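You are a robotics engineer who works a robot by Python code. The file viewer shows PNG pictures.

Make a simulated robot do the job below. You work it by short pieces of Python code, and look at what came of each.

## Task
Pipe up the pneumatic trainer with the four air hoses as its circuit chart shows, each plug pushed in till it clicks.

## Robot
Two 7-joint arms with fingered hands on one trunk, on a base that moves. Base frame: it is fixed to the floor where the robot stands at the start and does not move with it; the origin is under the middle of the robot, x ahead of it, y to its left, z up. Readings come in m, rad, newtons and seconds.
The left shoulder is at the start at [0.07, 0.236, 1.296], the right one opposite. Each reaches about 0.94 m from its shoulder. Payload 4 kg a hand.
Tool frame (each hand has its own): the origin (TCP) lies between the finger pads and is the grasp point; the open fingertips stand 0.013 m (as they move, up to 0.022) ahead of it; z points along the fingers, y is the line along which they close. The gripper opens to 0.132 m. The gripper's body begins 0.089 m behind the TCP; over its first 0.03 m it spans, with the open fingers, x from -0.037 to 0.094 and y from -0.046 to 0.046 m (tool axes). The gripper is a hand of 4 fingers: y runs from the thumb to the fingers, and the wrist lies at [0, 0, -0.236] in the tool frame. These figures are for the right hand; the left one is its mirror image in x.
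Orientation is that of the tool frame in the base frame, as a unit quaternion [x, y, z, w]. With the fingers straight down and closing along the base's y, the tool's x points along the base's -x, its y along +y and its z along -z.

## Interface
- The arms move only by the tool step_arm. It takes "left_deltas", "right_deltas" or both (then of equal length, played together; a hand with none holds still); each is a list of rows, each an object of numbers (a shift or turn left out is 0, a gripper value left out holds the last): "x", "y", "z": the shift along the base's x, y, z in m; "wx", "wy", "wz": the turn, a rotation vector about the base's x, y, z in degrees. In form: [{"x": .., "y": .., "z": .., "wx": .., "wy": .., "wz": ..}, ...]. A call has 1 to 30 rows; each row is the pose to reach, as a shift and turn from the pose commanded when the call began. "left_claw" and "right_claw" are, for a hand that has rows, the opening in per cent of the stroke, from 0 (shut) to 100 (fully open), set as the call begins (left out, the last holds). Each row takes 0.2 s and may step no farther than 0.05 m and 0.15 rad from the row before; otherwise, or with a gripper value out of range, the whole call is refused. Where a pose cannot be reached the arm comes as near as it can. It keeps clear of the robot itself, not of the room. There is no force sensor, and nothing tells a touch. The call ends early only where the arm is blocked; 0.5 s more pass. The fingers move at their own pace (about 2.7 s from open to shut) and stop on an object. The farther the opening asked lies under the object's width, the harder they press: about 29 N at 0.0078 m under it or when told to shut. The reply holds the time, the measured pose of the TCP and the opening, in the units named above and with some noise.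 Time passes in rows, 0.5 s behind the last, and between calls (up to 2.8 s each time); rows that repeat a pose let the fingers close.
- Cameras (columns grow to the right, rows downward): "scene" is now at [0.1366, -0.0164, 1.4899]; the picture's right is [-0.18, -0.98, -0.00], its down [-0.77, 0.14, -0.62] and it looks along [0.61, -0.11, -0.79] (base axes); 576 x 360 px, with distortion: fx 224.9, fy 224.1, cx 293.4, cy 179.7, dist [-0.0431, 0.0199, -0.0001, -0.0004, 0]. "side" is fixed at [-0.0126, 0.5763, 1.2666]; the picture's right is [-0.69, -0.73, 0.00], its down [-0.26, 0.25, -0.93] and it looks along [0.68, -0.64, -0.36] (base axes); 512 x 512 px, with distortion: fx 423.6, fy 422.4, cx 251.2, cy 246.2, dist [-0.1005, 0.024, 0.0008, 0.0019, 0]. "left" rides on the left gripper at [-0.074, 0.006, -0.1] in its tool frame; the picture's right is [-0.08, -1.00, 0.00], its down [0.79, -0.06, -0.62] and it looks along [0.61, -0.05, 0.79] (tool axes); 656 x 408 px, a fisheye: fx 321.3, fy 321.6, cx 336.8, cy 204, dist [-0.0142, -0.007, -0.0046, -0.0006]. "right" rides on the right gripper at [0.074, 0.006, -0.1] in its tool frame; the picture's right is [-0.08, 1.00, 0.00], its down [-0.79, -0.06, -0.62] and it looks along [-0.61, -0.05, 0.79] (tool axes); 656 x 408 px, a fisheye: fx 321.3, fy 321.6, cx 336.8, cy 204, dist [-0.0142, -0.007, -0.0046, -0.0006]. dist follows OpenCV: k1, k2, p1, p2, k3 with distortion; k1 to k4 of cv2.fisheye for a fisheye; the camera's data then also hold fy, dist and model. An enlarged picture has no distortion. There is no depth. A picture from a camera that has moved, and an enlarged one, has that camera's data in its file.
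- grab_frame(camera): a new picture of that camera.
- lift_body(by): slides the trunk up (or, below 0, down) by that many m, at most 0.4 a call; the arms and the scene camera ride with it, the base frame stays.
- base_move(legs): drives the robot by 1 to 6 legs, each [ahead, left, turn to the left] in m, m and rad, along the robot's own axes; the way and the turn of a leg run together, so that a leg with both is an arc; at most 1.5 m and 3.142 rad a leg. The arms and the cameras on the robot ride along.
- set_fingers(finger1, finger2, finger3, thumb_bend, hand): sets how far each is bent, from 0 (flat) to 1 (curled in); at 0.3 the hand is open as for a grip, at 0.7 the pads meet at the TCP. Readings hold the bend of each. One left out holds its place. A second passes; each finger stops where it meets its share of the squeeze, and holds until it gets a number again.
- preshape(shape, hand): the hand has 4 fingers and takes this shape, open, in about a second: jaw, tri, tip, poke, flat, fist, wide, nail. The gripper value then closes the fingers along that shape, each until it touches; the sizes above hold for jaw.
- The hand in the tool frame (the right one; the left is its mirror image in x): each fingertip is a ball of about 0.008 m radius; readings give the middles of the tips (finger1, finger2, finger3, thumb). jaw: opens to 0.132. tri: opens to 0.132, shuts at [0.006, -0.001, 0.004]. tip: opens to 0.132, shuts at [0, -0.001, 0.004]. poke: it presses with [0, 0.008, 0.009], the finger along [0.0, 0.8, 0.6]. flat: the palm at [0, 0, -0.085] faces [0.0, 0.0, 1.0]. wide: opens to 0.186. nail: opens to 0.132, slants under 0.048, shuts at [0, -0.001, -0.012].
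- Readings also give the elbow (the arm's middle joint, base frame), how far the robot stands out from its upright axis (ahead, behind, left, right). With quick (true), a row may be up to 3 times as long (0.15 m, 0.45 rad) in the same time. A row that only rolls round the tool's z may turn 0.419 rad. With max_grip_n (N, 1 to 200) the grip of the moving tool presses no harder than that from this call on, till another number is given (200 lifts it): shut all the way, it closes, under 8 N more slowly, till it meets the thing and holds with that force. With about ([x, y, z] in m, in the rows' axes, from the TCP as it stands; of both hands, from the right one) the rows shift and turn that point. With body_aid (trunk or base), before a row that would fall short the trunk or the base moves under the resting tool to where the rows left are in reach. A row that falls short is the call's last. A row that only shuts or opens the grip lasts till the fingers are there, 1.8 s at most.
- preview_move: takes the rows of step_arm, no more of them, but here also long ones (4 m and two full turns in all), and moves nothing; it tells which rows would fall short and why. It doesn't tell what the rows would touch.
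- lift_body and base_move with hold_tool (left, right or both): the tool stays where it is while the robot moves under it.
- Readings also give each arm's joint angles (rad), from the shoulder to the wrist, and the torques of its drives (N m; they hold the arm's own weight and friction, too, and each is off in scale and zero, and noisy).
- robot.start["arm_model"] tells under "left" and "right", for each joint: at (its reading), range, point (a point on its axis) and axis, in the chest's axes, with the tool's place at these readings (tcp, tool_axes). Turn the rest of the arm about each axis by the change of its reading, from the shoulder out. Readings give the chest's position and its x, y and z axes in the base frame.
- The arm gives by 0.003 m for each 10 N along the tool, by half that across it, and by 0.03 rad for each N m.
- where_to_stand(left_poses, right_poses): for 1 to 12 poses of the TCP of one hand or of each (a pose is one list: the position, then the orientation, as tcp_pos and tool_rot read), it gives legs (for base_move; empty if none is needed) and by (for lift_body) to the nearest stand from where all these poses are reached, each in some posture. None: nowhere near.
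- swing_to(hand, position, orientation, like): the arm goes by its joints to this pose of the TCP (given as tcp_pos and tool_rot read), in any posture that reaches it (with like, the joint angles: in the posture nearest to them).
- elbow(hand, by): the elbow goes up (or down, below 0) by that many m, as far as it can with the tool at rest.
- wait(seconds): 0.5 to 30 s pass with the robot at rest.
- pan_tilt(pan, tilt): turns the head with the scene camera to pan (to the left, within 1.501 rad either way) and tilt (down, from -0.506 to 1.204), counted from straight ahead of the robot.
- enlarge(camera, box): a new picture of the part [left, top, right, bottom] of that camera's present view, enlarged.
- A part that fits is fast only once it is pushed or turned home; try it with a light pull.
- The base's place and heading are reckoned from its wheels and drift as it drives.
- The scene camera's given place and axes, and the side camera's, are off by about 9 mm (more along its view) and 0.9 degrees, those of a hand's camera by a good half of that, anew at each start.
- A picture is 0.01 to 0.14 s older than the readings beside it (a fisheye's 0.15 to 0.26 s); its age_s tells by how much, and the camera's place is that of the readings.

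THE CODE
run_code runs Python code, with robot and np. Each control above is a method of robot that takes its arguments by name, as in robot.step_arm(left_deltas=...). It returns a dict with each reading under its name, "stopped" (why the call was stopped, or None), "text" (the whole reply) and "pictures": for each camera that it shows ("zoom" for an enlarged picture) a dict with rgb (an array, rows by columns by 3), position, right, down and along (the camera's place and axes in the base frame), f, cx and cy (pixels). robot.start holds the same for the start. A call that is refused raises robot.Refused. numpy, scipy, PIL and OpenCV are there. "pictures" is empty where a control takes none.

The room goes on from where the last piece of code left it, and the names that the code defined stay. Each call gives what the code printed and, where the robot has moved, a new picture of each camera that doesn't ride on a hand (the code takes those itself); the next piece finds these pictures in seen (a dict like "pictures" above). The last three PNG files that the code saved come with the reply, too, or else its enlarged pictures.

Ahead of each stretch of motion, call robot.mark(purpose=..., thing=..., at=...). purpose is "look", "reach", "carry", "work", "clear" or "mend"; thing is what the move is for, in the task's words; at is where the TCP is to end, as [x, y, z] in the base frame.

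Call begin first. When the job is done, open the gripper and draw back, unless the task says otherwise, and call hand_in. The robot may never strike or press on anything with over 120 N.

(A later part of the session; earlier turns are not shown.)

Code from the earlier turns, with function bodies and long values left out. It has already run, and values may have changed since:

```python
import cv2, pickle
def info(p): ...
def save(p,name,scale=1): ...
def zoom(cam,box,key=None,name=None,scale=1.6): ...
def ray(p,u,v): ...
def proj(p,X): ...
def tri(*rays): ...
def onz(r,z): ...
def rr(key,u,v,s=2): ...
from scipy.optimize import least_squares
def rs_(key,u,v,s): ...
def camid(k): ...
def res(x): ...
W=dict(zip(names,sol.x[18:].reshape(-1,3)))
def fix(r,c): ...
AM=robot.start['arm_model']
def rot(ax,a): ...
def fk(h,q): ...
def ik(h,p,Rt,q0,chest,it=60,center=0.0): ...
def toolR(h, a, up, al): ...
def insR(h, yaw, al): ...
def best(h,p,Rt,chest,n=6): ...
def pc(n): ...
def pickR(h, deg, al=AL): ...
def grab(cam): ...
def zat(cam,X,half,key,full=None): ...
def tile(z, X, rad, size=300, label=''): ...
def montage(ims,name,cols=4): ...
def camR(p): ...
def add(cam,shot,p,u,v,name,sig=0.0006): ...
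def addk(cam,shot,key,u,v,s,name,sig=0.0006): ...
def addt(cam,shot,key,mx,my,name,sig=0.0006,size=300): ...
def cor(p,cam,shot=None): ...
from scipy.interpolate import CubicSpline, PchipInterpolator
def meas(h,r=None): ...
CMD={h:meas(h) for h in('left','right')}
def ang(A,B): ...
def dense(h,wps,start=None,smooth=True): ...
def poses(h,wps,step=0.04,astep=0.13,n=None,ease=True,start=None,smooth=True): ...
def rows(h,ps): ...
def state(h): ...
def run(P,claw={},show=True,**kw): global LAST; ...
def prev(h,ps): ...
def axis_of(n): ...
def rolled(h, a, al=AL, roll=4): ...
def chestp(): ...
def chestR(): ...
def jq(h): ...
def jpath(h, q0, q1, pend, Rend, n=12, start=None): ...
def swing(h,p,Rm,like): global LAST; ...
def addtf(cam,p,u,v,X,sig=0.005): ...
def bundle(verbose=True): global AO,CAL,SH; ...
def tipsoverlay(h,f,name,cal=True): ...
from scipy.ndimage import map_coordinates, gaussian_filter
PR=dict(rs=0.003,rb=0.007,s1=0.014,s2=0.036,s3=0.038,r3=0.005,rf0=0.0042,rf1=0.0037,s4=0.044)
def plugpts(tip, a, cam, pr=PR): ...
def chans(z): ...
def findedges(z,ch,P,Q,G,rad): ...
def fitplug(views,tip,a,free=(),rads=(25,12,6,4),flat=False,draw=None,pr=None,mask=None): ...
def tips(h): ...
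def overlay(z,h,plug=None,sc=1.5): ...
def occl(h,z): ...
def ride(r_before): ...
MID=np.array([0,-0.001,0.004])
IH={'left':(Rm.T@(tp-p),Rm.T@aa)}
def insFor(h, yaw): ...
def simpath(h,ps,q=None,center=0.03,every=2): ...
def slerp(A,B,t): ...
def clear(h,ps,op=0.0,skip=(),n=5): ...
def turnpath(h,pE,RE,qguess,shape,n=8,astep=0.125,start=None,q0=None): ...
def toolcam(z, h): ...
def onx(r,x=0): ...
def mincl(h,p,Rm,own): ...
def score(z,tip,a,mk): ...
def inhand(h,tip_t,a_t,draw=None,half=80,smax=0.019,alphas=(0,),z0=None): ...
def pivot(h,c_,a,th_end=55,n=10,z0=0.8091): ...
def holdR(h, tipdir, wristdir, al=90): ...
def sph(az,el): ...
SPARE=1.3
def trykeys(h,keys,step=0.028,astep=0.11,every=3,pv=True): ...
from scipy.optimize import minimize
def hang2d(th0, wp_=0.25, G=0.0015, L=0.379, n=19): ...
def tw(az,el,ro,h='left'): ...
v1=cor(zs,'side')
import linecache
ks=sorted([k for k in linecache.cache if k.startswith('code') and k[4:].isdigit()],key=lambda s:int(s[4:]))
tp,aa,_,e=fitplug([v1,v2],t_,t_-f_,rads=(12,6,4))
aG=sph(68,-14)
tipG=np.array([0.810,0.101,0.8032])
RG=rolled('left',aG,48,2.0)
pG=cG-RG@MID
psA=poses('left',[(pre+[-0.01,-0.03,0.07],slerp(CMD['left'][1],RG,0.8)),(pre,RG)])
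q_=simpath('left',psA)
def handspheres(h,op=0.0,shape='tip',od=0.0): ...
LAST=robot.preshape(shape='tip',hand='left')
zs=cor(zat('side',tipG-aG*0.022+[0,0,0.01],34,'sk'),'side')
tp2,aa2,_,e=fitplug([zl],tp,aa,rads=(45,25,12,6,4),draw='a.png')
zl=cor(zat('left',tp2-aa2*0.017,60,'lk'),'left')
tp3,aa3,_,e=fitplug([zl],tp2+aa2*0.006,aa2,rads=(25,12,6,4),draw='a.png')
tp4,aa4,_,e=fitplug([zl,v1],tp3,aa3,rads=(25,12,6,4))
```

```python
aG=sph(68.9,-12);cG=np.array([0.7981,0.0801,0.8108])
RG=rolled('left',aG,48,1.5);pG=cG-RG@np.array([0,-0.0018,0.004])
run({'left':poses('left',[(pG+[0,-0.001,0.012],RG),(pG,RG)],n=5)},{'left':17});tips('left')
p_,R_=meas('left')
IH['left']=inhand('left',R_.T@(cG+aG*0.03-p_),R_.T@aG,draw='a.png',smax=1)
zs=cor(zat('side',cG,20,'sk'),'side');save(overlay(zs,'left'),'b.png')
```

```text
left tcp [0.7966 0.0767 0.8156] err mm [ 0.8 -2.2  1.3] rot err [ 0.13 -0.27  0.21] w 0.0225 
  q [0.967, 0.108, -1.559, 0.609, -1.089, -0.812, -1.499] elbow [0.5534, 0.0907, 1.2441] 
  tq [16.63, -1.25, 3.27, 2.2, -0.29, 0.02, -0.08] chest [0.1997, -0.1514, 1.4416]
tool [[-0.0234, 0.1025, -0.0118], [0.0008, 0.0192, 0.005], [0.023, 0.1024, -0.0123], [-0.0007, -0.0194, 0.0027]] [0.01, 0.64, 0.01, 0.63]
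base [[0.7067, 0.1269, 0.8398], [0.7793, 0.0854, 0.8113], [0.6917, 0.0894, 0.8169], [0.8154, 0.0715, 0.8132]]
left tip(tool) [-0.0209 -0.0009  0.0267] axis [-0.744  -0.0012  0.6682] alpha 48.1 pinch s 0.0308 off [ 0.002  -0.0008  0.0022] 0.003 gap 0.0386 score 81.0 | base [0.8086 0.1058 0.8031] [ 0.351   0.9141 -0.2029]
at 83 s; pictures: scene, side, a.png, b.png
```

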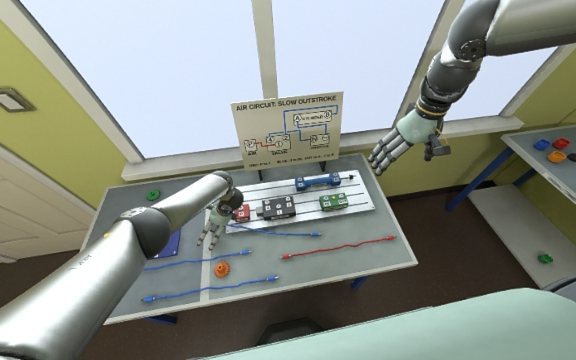

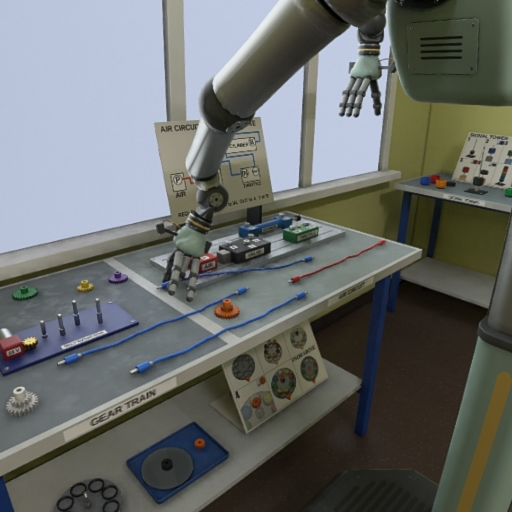

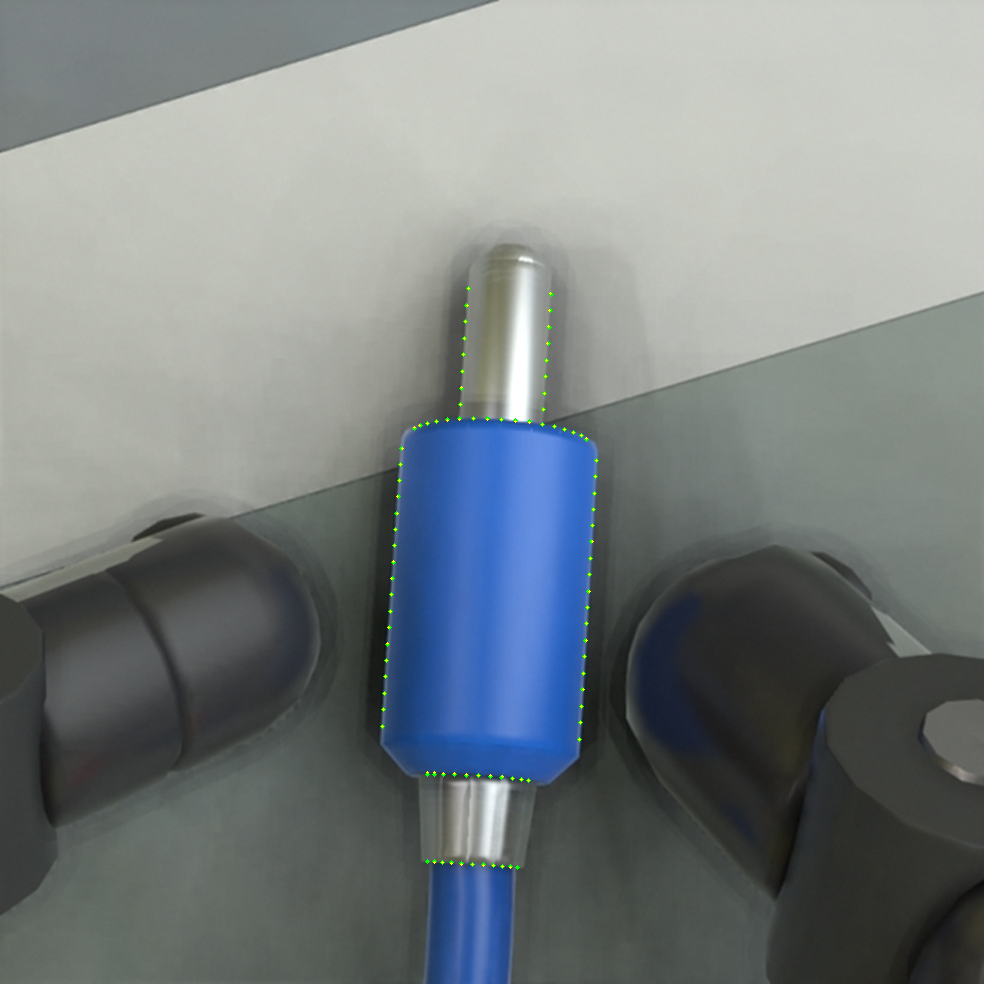

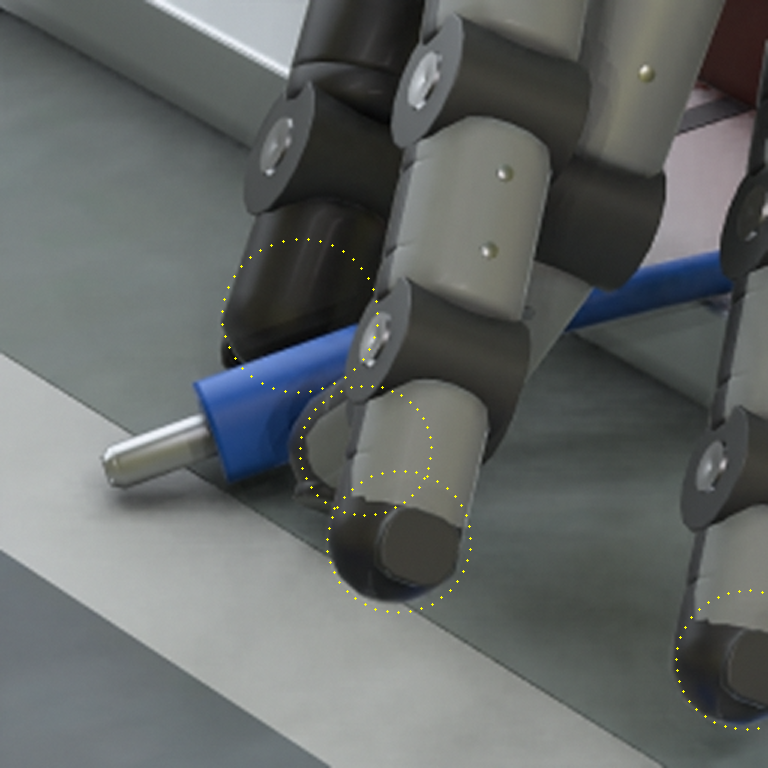

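```python
robot.mark(purpose='carry',thing='first blue hose, left plug',at=[float(v) for v in pG+[0,0,0.018]])
run({'left':[(pG,RG)]*3+[(pG+[0,0,dz],RG) for dz in (0.003,0.007,0.012,0.018)]},{'left':0},max_grip_n=200);tips('left')
IH['left']=inhand('left',*IH['left'],draw='a.png',alphas=(0,8,-8))
zs=cor(zat('side',cG+[0,0,0.015],24,'sk'),'side');save(overlay(zs,'left'),'b.png')
```

```text
left tcp [0.7957 0.0792 0.8323] err mm [-0.1  0.3 -0. ] rot err [ 0.17 -0.08  0.1 ] w 0.0103 
  q [0.986, 0.148, -1.538, 0.702, -1.171, -0.838, -1.433] elbow [0.5566, 0.1041, 1.2511] 
  tq [19.45, -1.68, 4.26, 1.53, -0.27, -0.59, -0.08] chest [0.2009, -0.1498, 1.4405]
tool [[-0.0228, 0.0793, 0.0029], [-0.0003, 0.0093, 0.0047], [0.023, 0.0819, 0.0025], [-0.0004, -0.0154, 0.0033]] [0.25, 0.69, 0.23, 0.66]
base [[0.7297, 0.1276, 0.8433], [0.7879, 0.0851, 0.8286], [0.7123, 0.0917, 0.8207], [0.8107, 0.0755, 0.8293]]
left tip(tool) [-0.0213 -0.0031  0.0261] axis [-0.7638 -0.0347  0.6445] alpha 49.8 pinch s 0.0305 off [0.002  0.001  0.0025] 0.0032 gap 0.0247 score 52.5 | base [0.8098 0.1075 0.8203] [ 0.3859  0.906  -0.174 ]
at 86 s; pictures: scene, side, a.png, b.png
```

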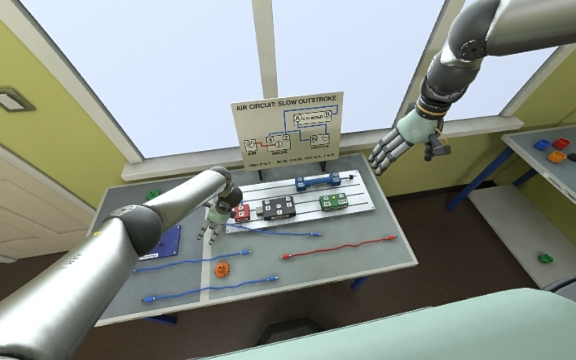

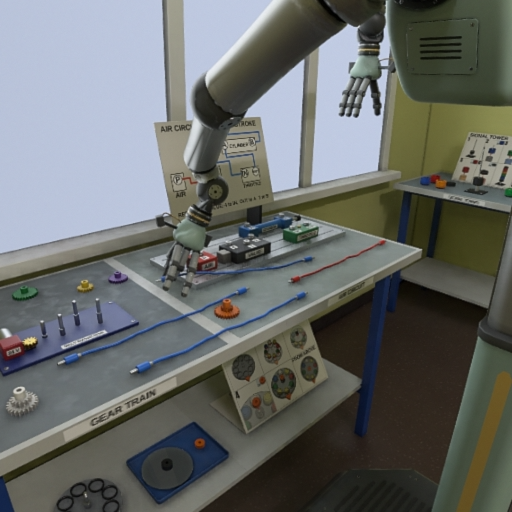

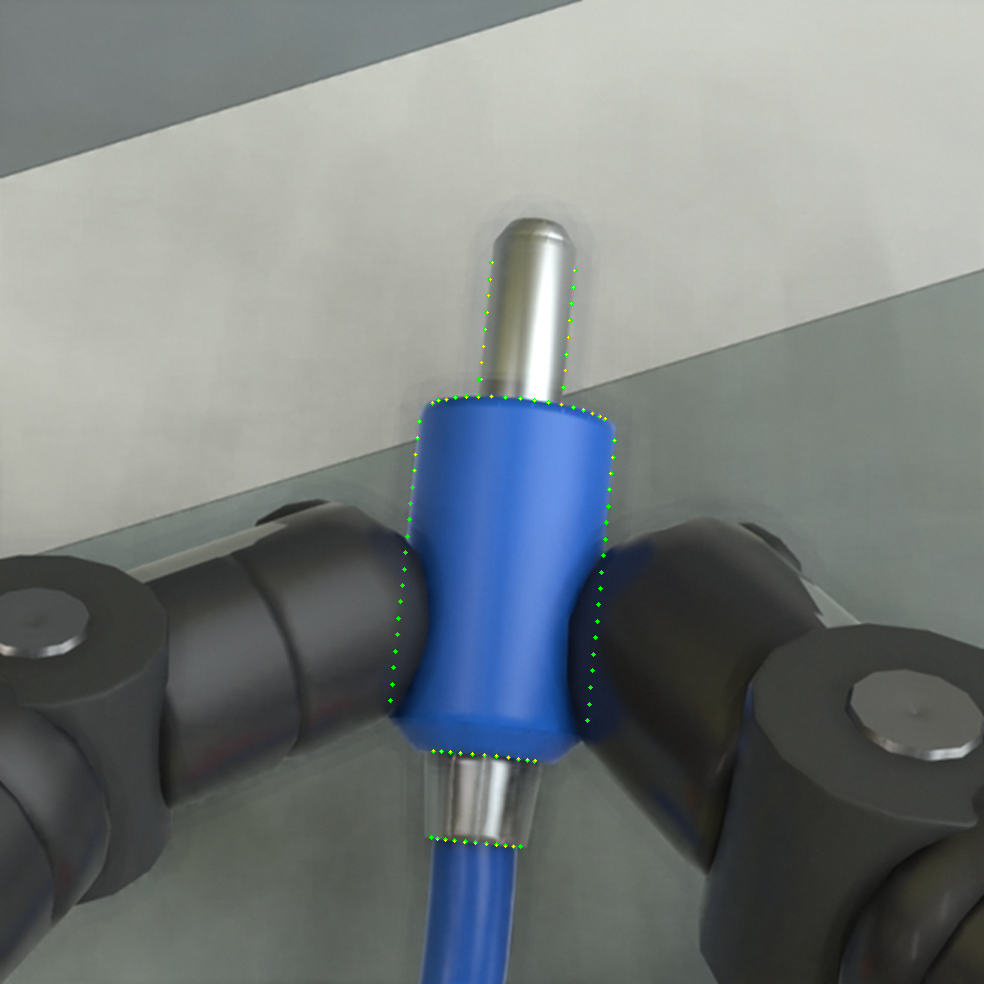

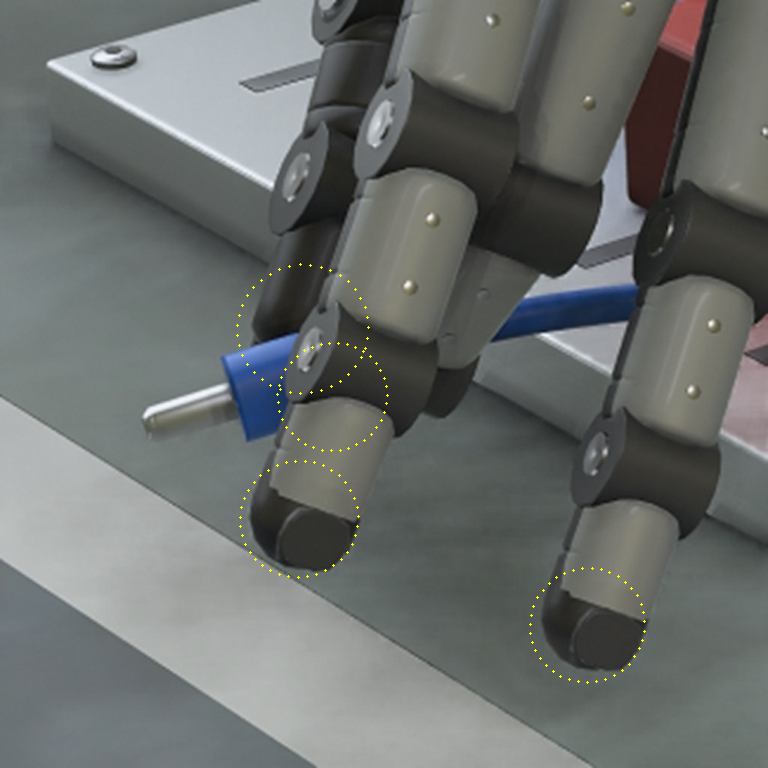

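```python
YAW=35
RI=insFor('left',YAW);tipT=IH['left'][0]
pH=W['2']+[0,0,0.016]-RI@tipT
print(pH,RI@IH['left'][1])
st=CMD['left']
def carrypath(h,pE,RE,zmid,bulge=(0,0,0),n=10,astep=0.07,step=0.016,rs=lambda t:t):
    st=CMD[h];wp=[]
    for t in np.linspace(0,1,n+1)[1:]:
        u=0.35*t+0.65*(3*t*t-2*t**3)
        p=st[0]+(pE-st[0])*u+np.array(bulge)*np.sin(np.pi*t)
        p[2]=st[0][2]+(pE[2]-st[0][2])*t+zmid*np.sin(np.pi*t**0.75)
        wp.append((p,slerp(st[1],RE,rs(t))))
    return poses(h,wp,step=step,astep=astep)
psC=carrypath('left',pH,RI,0.075,bulge=(-0.02,0,0))
print(len(psC));q_=simpath('left',psC,every=3);clear('left',psC)
for i in range(0,len(psC),3): print(i,(psC[i][0]+psC[i][1]@tipT).round(3),(psC[i][1]@IH['left'][1]).round(2))
```

```text
[ 0.8191 -0.227   0.9113] [ 0.  0. -1.]
29
0 [ 0.98  0.17 -1.5   0.73 -1.19 -0.85 -1.41] e 0.0 m 0.27 [0.56 0.11 1.25]
3 [ 1.    0.28 -1.37  0.98 -1.36 -0.85 -1.18] e 0.0 m 0.11 [0.56 0.15 1.26]
6 [ 1.03  0.35 -1.34  1.15 -1.4  -0.75 -0.95] e 0.0 m 0.07 [0.56 0.18 1.27]
9 [ 1.06  0.39 -1.36  1.27 -1.35 -0.64 -0.76] e 0.0 m 0.12 [0.56 0.19 1.28]
12 [ 1.06  0.41 -1.38  1.36 -1.24 -0.59 -0.6 ] e 0.0 m 0.23 [0.56 0.2  1.29]
15 [ 1.03  0.42 -1.37  1.41 -1.09 -0.59 -0.5 ] e 0.0 m 0.37 [0.55 0.2  1.28]
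18 [ 0.96  0.41 -1.34  1.44 -0.91 -0.61 -0.45] e 0.0 m 0.55 [0.54 0.2  1.26]
21 [ 0.87  0.39 -1.33  1.43 -0.68 -0.63 -0.46] e 0.0 m 0.78 [0.53 0.19 1.23]
24 [ 0.78  0.36 -1.33  1.41 -0.42 -0.62 -0.5 ] e 0.0 m 0.76 [0.51 0.18 1.21]
27 [ 0.7   0.32 -1.34  1.35 -0.15 -0.56 -0.53] e 0.0 m 0.72 [0.49 0.17 1.19]
28 [ 0.68  0.31 -1.34  1.34 -0.11 -0.55 -0.54] e 0.0 m 0.71 [0.49 0.16 1.18]
left clear: [('table', 19, 'f3', 0), ('board', 32, 'th', 0), ('port2', 36, 'th', 28), ('valve', 44, 'f1', 25), ('air', 46, 'th', 0)]
0 [0.809 0.105 0.828] [ 0.37  0.91 -0.19]
3 [0.802 0.088 0.868] [ 0.28  0.91 -0.31]
6 [0.795 0.057 0.893] [ 0.19  0.88 -0.43]
9 [0.792 0.017 0.908] [ 0.11  0.82 -0.56]
12 [ 0.791 -0.028  0.915] [ 0.04  0.73 -0.68]
15 [ 0.793 -0.076  0.914] [-0.01  0.62 -0.78]
18 [ 0.798 -0.123  0.909] [-0.04  0.49 -0.87]
21 [ 0.805 -0.166  0.901] [-0.05  0.34 -0.94]
24 [ 0.814 -0.202  0.89 ] [-0.04  0.18 -0.98]
27 [ 0.824 -0.226  0.88 ] [-0.01  0.02 -1.  ]
at 86 s; pictures: none, as the robot has not moved
```

```python
robot.mark(purpose='carry',thing='first blue hose, plug for port 2',at=[float(v) for v in pH])
run({'left':psC[:13]});tips('left')
IH['left']=inhand('left',*IH['left'],draw='a.png',alphas=(0,8,-8))
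save(zoom('side',[130,170,350,330]),'b.png',2)
```

```text
left tcp [ 0.7866 -0.0501  0.9408] err mm [ 0.8 -1.1 -0.6] rot err [-0.04  0.09 -0.06] w 0.01 
  q [1.054, 0.419, -1.353, 1.377, -1.253, -0.602, -0.602] elbow [0.5535, 0.2024, 1.2812] 
  tq [19.23, 0.69, 7.88, 3.86, 0.35, -0.25, -0.04] chest [0.2002, -0.1509, 1.4384]
tool [[-0.0228, 0.0793, 0.0029], [-0.0003, 0.0093, 0.0047], [0.0232, 0.0789, 0.0045], [0.0005, -0.0143, 0.003]] [0.25, 0.69, 0.26, 0.66]
base [[0.7072, -0.0435, 0.9192], [0.7787, -0.0518, 0.9342], [0.7164, -0.0885, 0.9214], [0.8011, -0.0479, 0.941]]
left tip(tool) [-0.0235 -0.0041  0.0233] axis [-0.8689 -0.0712  0.4898] alpha 60.6 pinch s 0.0301 off [0.0026 0.0005 0.0047] 0.0054 gap 0.0236 score 48.5 | base [ 0.7915 -0.0271  0.9172] [ 0.0188  0.8478 -0.5301]
at 91 s; pictures: scene, side, a.png, b.png
```

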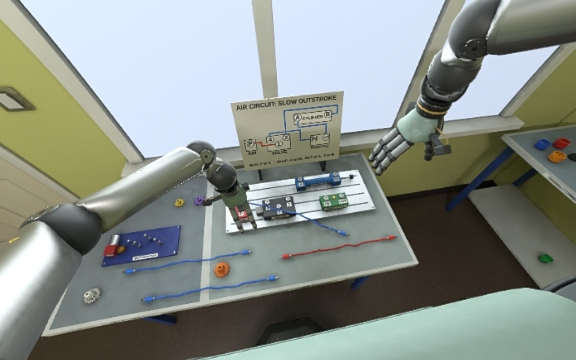

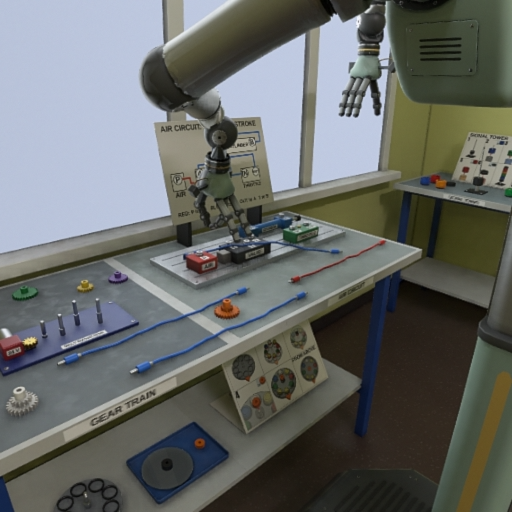

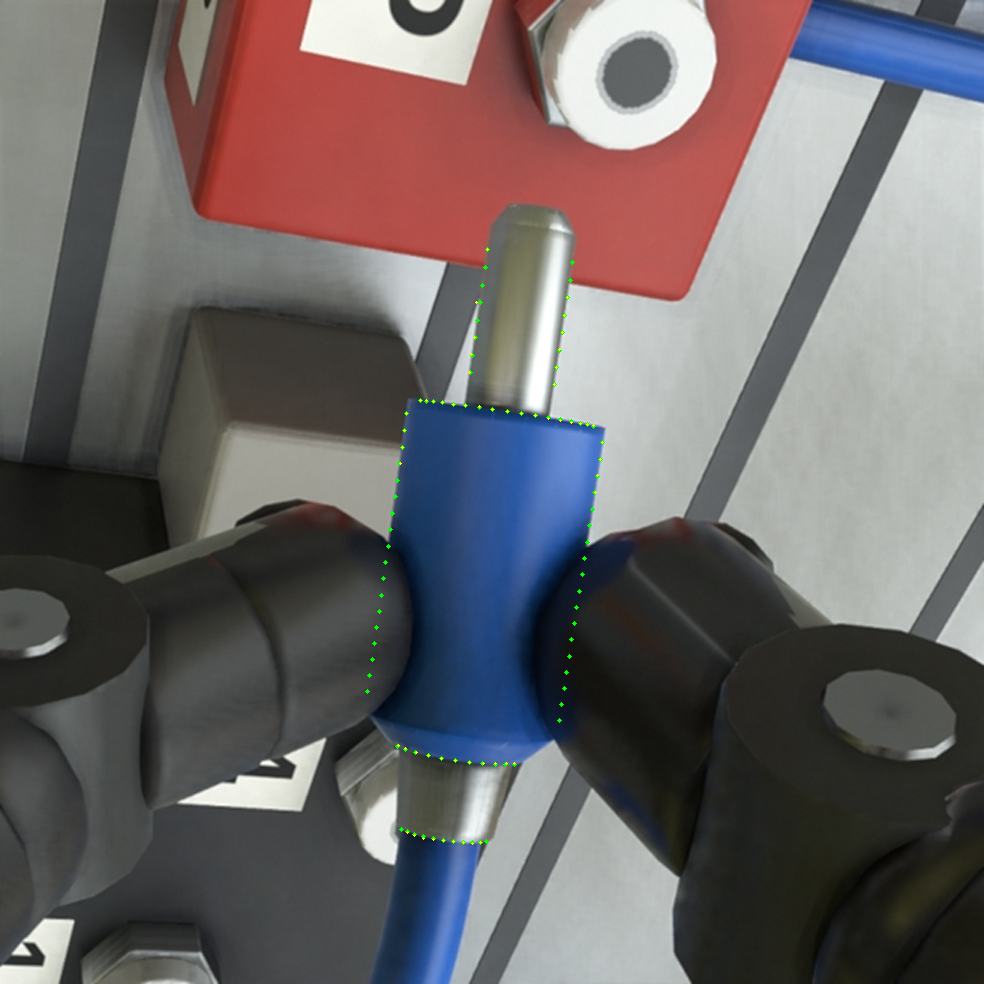

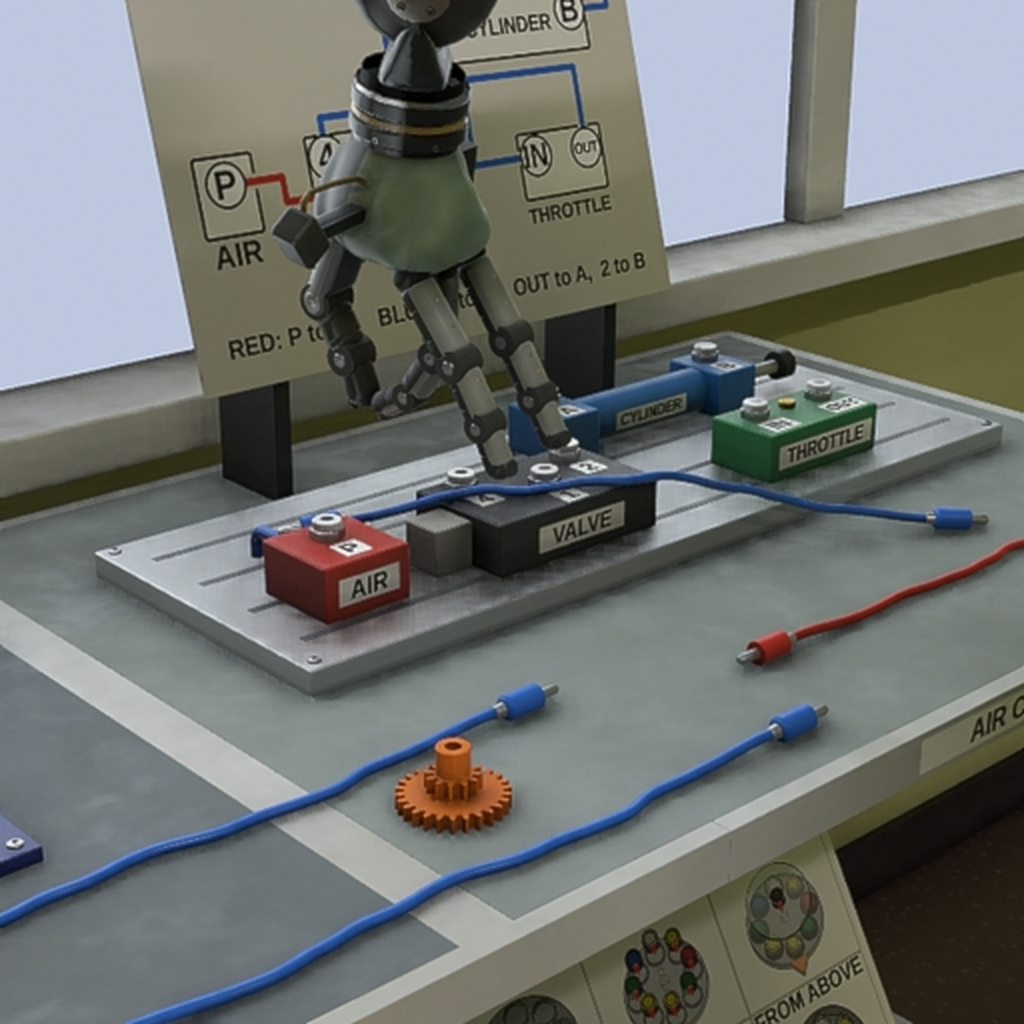

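```python
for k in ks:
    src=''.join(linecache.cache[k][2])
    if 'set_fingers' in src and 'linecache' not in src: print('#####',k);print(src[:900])
p=grab('left');save(p,'a.png',1.5)
save(zoom('scene',[215,175,365,265]),'b.png',2)
print(LAST.keys())
```

```text
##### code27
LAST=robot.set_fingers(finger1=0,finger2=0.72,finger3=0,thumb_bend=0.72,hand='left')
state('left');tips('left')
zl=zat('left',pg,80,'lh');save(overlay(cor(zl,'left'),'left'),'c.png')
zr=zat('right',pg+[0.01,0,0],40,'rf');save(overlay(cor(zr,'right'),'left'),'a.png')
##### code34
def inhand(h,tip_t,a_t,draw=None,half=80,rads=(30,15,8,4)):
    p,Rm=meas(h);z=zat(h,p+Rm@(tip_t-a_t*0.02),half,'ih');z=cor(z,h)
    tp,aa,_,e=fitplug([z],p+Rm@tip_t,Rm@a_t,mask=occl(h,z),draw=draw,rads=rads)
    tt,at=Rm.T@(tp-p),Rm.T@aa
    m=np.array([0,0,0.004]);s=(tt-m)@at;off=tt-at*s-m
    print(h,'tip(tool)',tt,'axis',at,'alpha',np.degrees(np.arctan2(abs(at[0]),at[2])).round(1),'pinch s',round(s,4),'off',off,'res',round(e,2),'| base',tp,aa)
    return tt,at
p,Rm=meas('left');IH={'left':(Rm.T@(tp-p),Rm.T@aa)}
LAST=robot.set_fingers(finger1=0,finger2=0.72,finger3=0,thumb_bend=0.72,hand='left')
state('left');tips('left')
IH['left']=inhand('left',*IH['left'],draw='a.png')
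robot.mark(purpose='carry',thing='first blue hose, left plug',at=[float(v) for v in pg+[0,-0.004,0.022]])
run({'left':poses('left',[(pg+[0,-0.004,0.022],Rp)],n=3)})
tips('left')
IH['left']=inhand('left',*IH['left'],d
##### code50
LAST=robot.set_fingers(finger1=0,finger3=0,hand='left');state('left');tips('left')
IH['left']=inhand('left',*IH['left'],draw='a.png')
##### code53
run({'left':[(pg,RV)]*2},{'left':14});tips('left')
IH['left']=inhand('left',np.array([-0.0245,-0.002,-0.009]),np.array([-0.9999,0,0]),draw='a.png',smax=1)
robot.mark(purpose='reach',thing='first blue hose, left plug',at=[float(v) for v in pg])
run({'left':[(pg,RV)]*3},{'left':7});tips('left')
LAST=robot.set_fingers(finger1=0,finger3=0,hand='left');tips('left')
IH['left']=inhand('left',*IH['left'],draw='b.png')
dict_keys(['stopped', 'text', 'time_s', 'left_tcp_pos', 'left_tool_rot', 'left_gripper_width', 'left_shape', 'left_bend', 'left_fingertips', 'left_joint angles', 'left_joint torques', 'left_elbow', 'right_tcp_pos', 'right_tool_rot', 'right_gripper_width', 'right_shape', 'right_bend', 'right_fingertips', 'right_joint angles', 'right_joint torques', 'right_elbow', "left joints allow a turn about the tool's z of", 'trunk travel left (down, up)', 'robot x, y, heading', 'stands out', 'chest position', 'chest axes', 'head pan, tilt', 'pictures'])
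at 91 s; pictures: a.png, b.png
```

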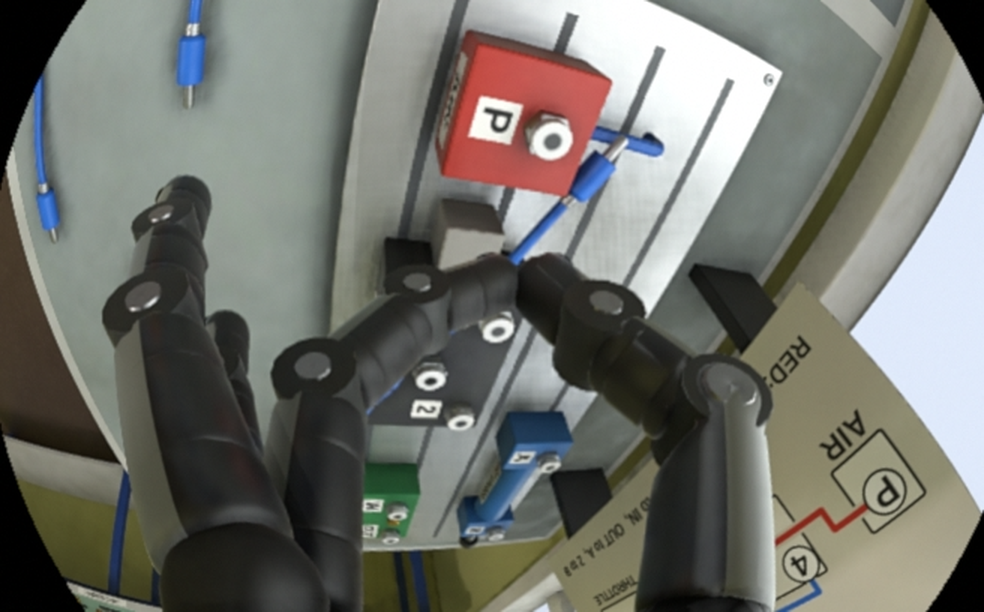

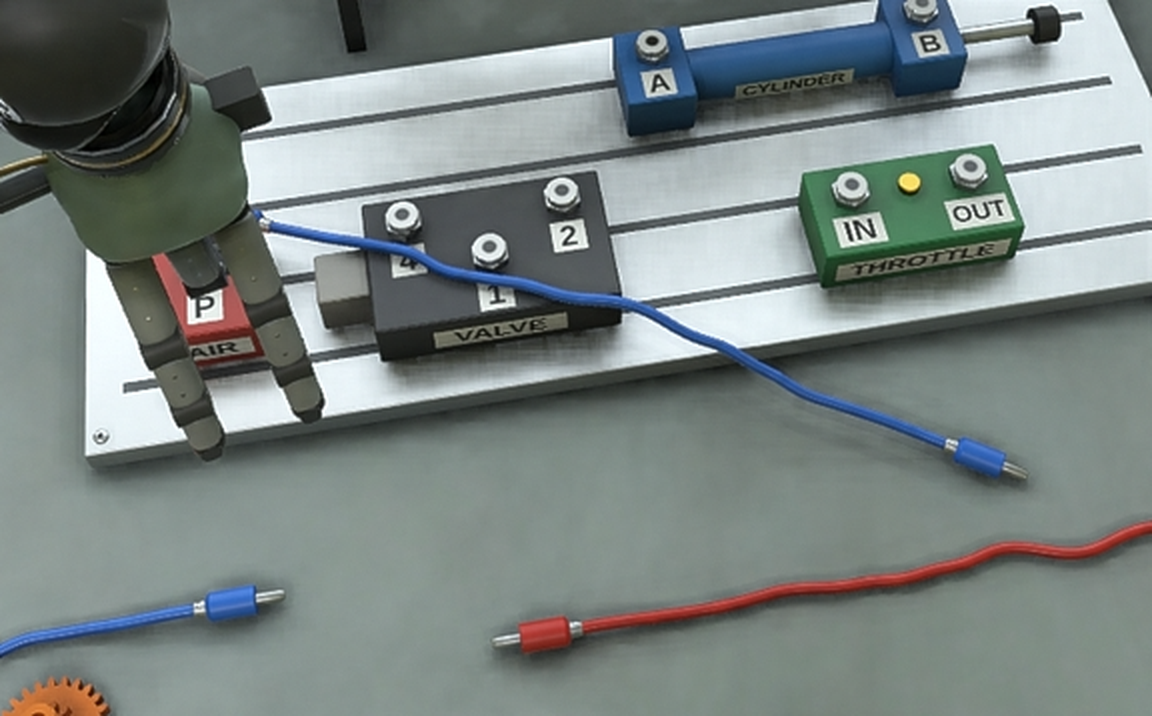

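```python
zc=cor(zoom('scene',[245,185,345,260],'c2'),'scene')
zs=cor(zoom('side',[195,215,345,290],'s3'),'side')
fr_=grab('right');print(proj(fr_,np.array([[0.76,-0.25,0.85],[0.67,-0.40,0.81],[0.85,-0.05,0.84]])))
save(zc,'a.png',1.6);save(zs,'b.png',2);save(fr_,'c.png',1.5)
```

```text
[[498.1982 102.4935]
 [405.6994  40.2786]
 [570.7617 147.8157]]
at 91 s; pictures: a.png, b.png, c.png
```

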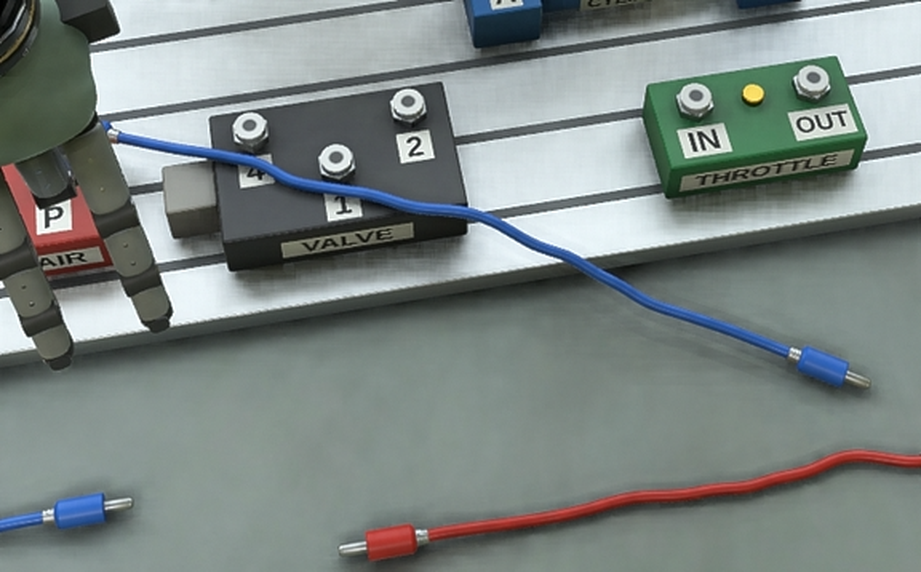

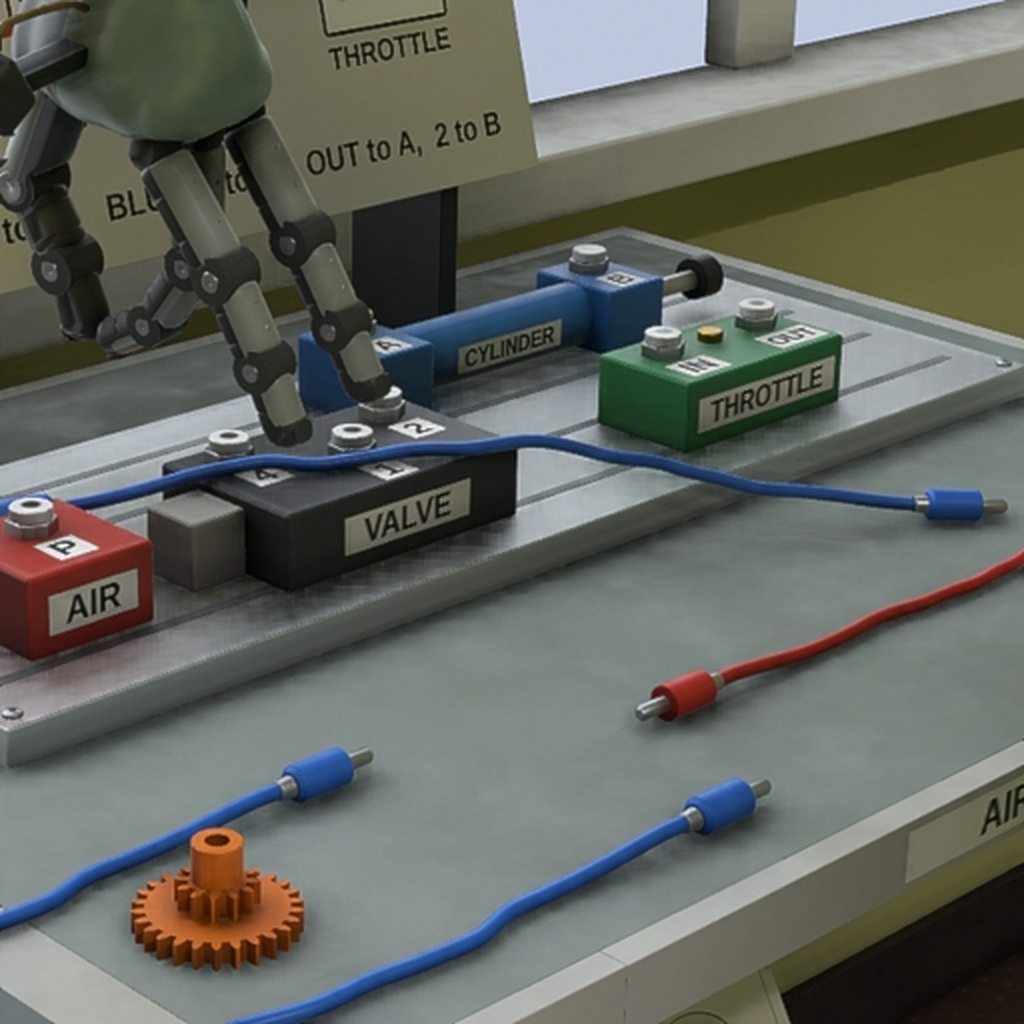

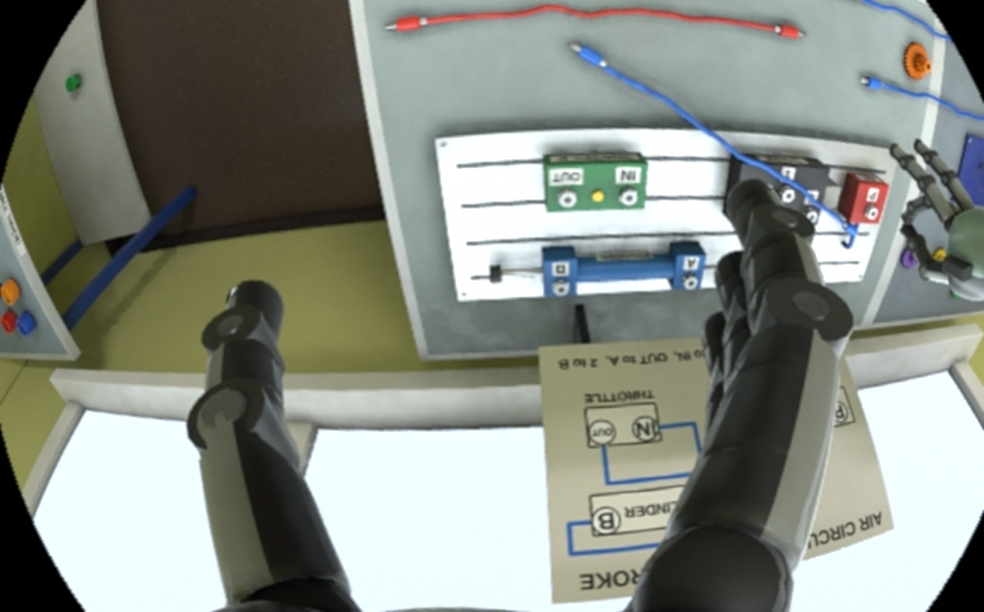

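```python
from scipy.ndimage import distance_transform_edt
def hosech(z,col='blue'):
    im=z['rgb'].astype(float);r_,g_,b_=im[...,0],im[...,1],im[...,2];s=im.sum(2)+30
    return gaussian_filter((b_-r_)/s if col=='blue' else (r_-(g_+b_)/2)/s,0.8)
def fithose(views,P0,col='blue',nc=10,rads=(0.012,0.008,0.006),zfix=None,draw=None,thr=0.17,lam=3.0):
    P0=np.array(P0,float);L=np.r_[0,np.cumsum(np.linalg.norm(np.diff(P0,axis=0),axis=1))];L/=L[-1]
    tk=np.linspace(0,1,nc);C=np.stack([np.interp(tk,L,P0[:,i]) for i in range(3)],1);ts=np.linspace(0.02,0.98,80)
    Bm=CubicSpline(tk,np.eye(nc),bc_type='natural')(ts);chs=[hosech(z,col) for z in views]
    for rad in rads:
        X=Bm@C;ed=[]
        for z,ch in zip(views,chs):
            uv=proj(z,X);d=np.gradient(uv,axis=0);d/=np.linalg.norm(d,axis=1)[:,None];n=np.stack([-d[:,1],d[:,0]],1)
            sc=z['f']/((X-z['position'])@z['along']);o=np.linspace(-1,1,61)[None]*(rad*sc)[:,None]
            Pp=uv[:,None]+o[...,None]*n[:,None];v=map_coordinates(ch,[Pp[...,1],Pp[...,0]],order=1,cval=0)
            m=(v>thr);wd=m.sum(1)*2*rad/60;ok=(wd>0.0035)&(wd<0.009)&~m[:,0]&~m[:,-1]
            oc=(o*m).sum(1)/np.maximum(m.sum(1),1);ed.append((uv+oc[:,None]*n,n,ok/sc*1e3))
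        C0=C.copy()
        def f_(x):
            Cc=C0+x.reshape(-1,3)*1e-3;X=Bm@Cc
            out=[((proj(z,X)-E)*n).sum(1)*w for z,(E,n,w) in zip(views,ed)]
            T_=np.gradient(C0,axis=0);T_/=np.linalg.norm(T_,axis=1)[:,None]
            out+=[(x.reshape(-1,3)*T_).sum(1),x*0.03,np.diff(Cc[:,2],2)*1e2*lam]
            if zfix is not None: out.append((Cc[:,2]-zfix)*3e3)
            return np.concatenate(out)
        s=least_squares(f_,np.zeros(nc*3),loss='soft_l1');C=C0+s.x.reshape(-1,3)*1e-3
    X=CubicSpline(tk,C,bc_type='natural')(np.linspace(0,1,200))
    print('used',[int((e[2]>0).sum()) for e in ed],'rms',np.sqrt((s.fun[:80*len(views)]**2).mean()).round(2))
    if draw:
        ims=[]
        for z in views:
            im=z['rgb'].copy()
            for u in proj(z,X[::4]): cv2.circle(im,tuple(u.round().astype(int).tolist()),1,(0,255,0),-1)
            ims.append(cv2.resize(im,(int(im.shape[1]*500/im.shape[0]),500)))
        save(np.hstack(ims),draw)
    return X,np.r_[0,np.cumsum(np.linalg.norm(np.diff(X,axis=0),axis=1))]
zr=cor(zoom('right',[380,10,560,170],'r3'),'right')
px=[(120,137,.846),(250,161,.854),(300,183,.854),(400,203,.854),(470,213,.853),(560,254,.84),(660,308,.825),(790,352,.812)]
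P0=[onz(ray(zc,u/1.6,v/1.6),z_) for u,v,z_ in px];print(np.round(P0,3))
HX,HS=fithose([zc,zs,zr],P0,draw='a.png',nc=14)
for i in range(0,200,12): print(HS[i].round(3),HX[i])
print(HS[-1],HX[-1])
```

```text
[[ 0.842 -0.072  0.846]
 [ 0.809 -0.14   0.854]
 [ 0.791 -0.165  0.854]
 [ 0.769 -0.214  0.854]
 [ 0.757 -0.249  0.853]
 [ 0.731 -0.292  0.84 ]
 [ 0.699 -0.339  0.825]
 [ 0.668 -0.401  0.812]]
used [80, 80, 80] rms 0.59
0.0 [ 0.8441 -0.0735  0.8438]
0.023 [ 0.8326 -0.0929  0.8476]
0.046 [ 0.822  -0.1134  0.8522]
0.07 [ 0.8119 -0.134   0.8549]
0.091 [ 0.8008 -0.1525  0.8546]
0.112 [ 0.7891 -0.1699  0.8543]
0.136 [ 0.7802 -0.1924  0.855 ]
0.16 [ 0.7703 -0.2139  0.8543]
0.182 [ 0.7622 -0.2344  0.8531]
0.205 [ 0.7556 -0.2561  0.8511]
0.229 [ 0.7424 -0.2748  0.845 ]
0.252 [ 0.7312 -0.2943  0.8393]
0.275 [ 0.7194 -0.313   0.8329]
0.298 [ 0.7061 -0.3307  0.8264]
0.321 [ 0.6956 -0.35    0.8219]
0.344 [ 0.6863 -0.3703  0.8171]
0.366 [ 0.6759 -0.3901  0.8121]
0.3798044273141212 [ 0.6693 -0.4014  0.8093]
at 91 s; pictures: a.png
```

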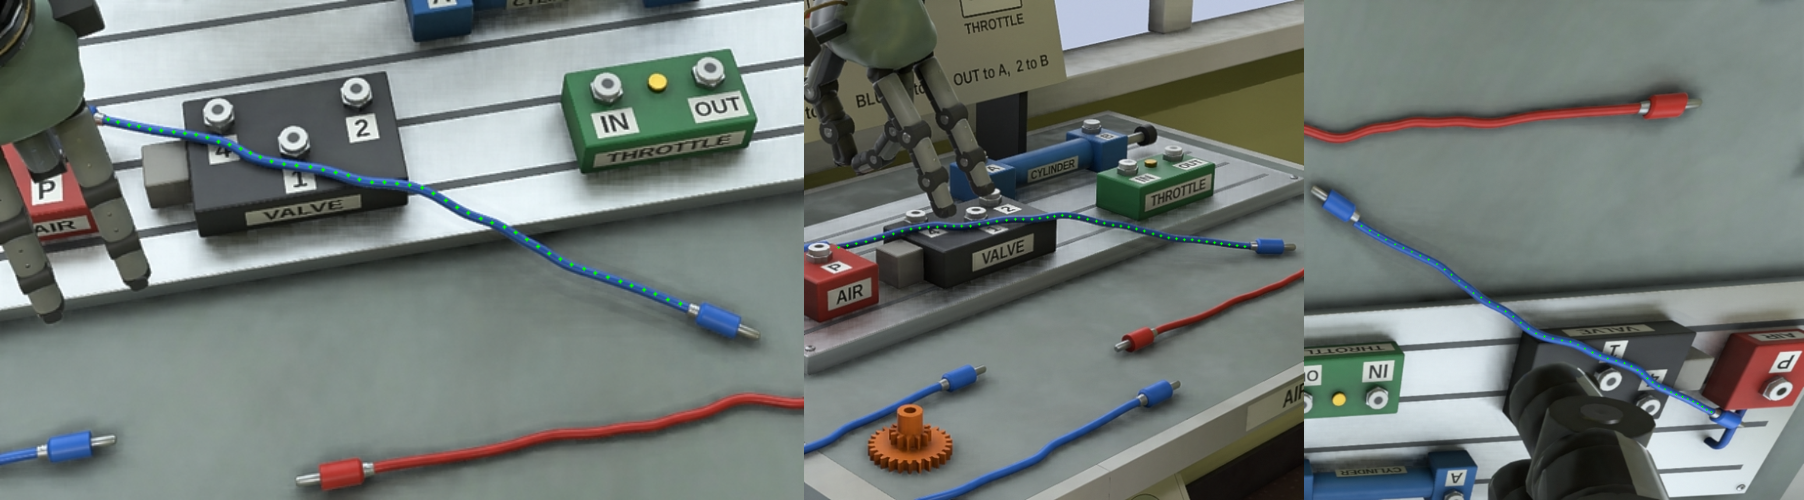

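```python
def drape(s0,L=0.379,wp_=0.25,G=1.5e-3,n=30,fixA=None):
    ds=L/n;sm=(np.arange(n)+.5)*ds
    def geo(th):
        x=np.r_[0,np.cumsum(np.cos(th))]*ds;z=np.r_[0,np.cumsum(np.sin(th))]*ds;sn=np.arange(n+1)*ds
        return x-np.interp(s0,sn,x),z-np.interp(s0,sn,z)
    def E(th):
        x,z=geo(th)
        e=(0.5*G*np.diff(th)**2/ds).sum()+((z[1:]+z[:-1])/2).sum()*ds+wp_*(z[-1]+0.02*np.sin(th[-1])+z[0]-0.02*np.sin(th[0]))
        return e+(10*(th[0]-fixA)**2 if fixA is not None else 0)
    th=minimize(E,np.linspace(1.3,-1.3,n),method='BFGS',tol=1e-10).x;x,z=geo(th)
    return dict(tipA=(round(x[0]-0.044*np.cos(th[0]),3),round(z[0]-0.044*np.sin(th[0]),3)),angA=round(np.degrees(th[0])),tipB=(round(x[-1]+0.044*np.cos(th[-1]),3),round(z[-1]+0.044*np.sin(th[-1]),3)),angB=round(np.degrees(-th[-1])),slope=round(np.degrees(np.interp(s0,sm,th))))
for s0 in (0.19,0.2,0.216,0.23): print(s0,drape(s0))
for port in ('2','B','OUT','A','4','IN','P','1'):
  for al in (35,45):
    out=[]
    for yaw in range(-90,46,15):
        RI=insR('right',yaw,al);pI=W[port]+[0,0,0.028-0.014]-RI@MID
        q,e,m,el=ik('right',pI,RI,[0.8,0.4,-1.2,1.4,-0.7,-0.5,0.8] if False else np.array([0.75,0.3,-1.4,1.2,-0.2,-0.4,-0.5])*globals().get('MIR',1),chestp(),center=0.15)
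        out.append((yaw,round(mincl('right',pI,RI,port)*1e3),round(m,2) if e<1e-3 else 'X'))
    print(port,al,' '.join('%d:%d/%s'%o for o in out))
print(AM['right']['range'],AM['right']['at'],AM['left']['at'])
```

```text
0.19 {'tipA': (np.float64(-0.097), np.float64(-0.196)), 'angA': 80, 'tipB': (np.float64(0.097), np.float64(-0.194)), 'angB': 80, 'slope': 0}
0.2 {'tipA': (np.float64(-0.094), np.float64(-0.208)), 'angA': 82, 'tipB': (np.float64(0.101), np.float64(-0.182)), 'angB': 78, 'slope': 2}
0.216 {'tipA': (np.float64(-0.089), np.float64(-0.227)), 'angA': 84, 'tipB': (np.float64(0.106), np.float64(-0.161)), 'angB': 74, 'slope': 5}
0.23 {'tipA': (np.float64(-0.085), np.float64(-0.244)), 'angA': 86, 'tipB': (np.float64(0.111), np.float64(-0.142)), 'angB': 69, 'slope': 7}
2 35 -90:16/0.59 -75:16/0.68 -60:16/0.78 -45:11/0.88 -30:5/0.92 -15:5/0.87 0:2/0.79 15:-7/0.69 30:6/0.58 45:16/0.45
2 45 -90:16/0.48 -75:16/0.8 -60:16/0.95 -45:7/1.0 -30:2/0.98 -15:2/0.91 0:0/0.81 15:-8/0.69 30:2/0.55 45:15/0.4
B 35 -90:12/X -75:10/X -60:12/0.14 -45:16/0.53 -30:16/0.83 -15:9/0.94 0:5/0.99 15:5/0.95 30:7/0.85 45:-7/0.73
B 45 -90:9/X -75:8/X -60:12/X -45:16/0.57 -30:16/0.9 -15:5/1.06 0:2/1.07 15:2/0.99 30:6/0.87 45:-4/0.72
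OUT 35 -90:16/0.49 -75:16/0.63 -60:16/0.76 -45:16/0.89 -30:16/0.99 -15:6/0.99 0:5/0.95 15:2/0.95 30:7/0.86 45:16/0.67
OUT 45 -90:16/0.36 -75:16/0.69 -60:16/0.91 -45:16/1.11 -30:16/1.06 -15:2/0.97 0:2/0.92 15:1/0.92 30:3/0.87 45:15/0.68
A 35 -90:16/X -75:16/X -60:14/0.44 -45:5/0.77 -30:14/0.85 -15:16/0.82 0:16/0.76 15:16/0.67 30:5/0.55 45:-8/0.4
A 45 -90:16/X -75:16/X -60:11/0.47 -45:3/0.84 -30:12/0.91 -15:16/0.88 0:16/0.8 15:16/0.69 30:8/0.55 45:-6/0.37
4 35 -90:16/0.5 -75:16/0.67 -60:16/0.74 -45:10/0.76 -30:9/0.73 -15:6/0.67 0:5/0.59 15:4/0.48 30:12/0.36 45:16/0.21
4 45 -90:16/0.45 -75:16/0.72 -60:15/0.81 -45:7/0.83 -30:8/0.79 -15:2/0.71 0:2/0.61 15:2/0.47 30:12/0.32 45:16/0.14
IN 35 -90:16/0.56 -75:16/0.66 -60:16/0.78 -45:16/0.9 -30:16/0.99 -15:16/0.96 0:16/0.94 15:16/0.96 30:16/0.76 45:16/0.6
IN 45 -90:16/0.49 -75:16/0.76 -60:16/0.94 -45:16/1.12 -30:16/1.0 -15:16/0.93 0:16/0.91 15:16/0.94 30:16/0.78 45:16/0.6
P 35 -90:16/0.24 -75:16/0.42 -60:16/0.5 -45:16/0.51 -30:16/0.48 -15:16/0.41 0:16/0.31 15:16/0.17 30:16/X 45:16/X
P 45 -90:16/0.3 -75:16/0.5 -60:16/0.59 -45:16/0.59 -30:16/0.54 -15:16/0.45 0:16/0.32 15:16/0.16 30:16/X 45:16/X
1 35 -90:16/0.6 -75:16/0.7 -60:16/0.8 -45:14/0.9 -30:14/0.87 -15:8/0.81 0:5/0.73 15:5/0.63 30:5/0.52 45:5/0.39
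1 45 -90:16/0.69 -75:16/0.83 -60:15/0.95 -45:13/0.96 -30:14/0.93 -15:4/0.85 0:2/0.74 15:2/0.62 30:2/0.48 45:3/0.33
[[-1.15192, 2.96706], [-0.40143, 2.56563], [-2.56563, 2.56563], [0.03491, 2.51327], [-1.46608, 1.46608], [-2.00713, 2.00713], [-3.00197, 3.00197]] [-0.53285, 2.34084, 0.38868, 2.03802, -1.00828, 0.44192, 0.95522] [2.36684, 0.36512, -1.89805, 2.09631, -1.16501, 0.62396, -1.40342]
at 91 s; pictures: none, as the robot has not moved
```

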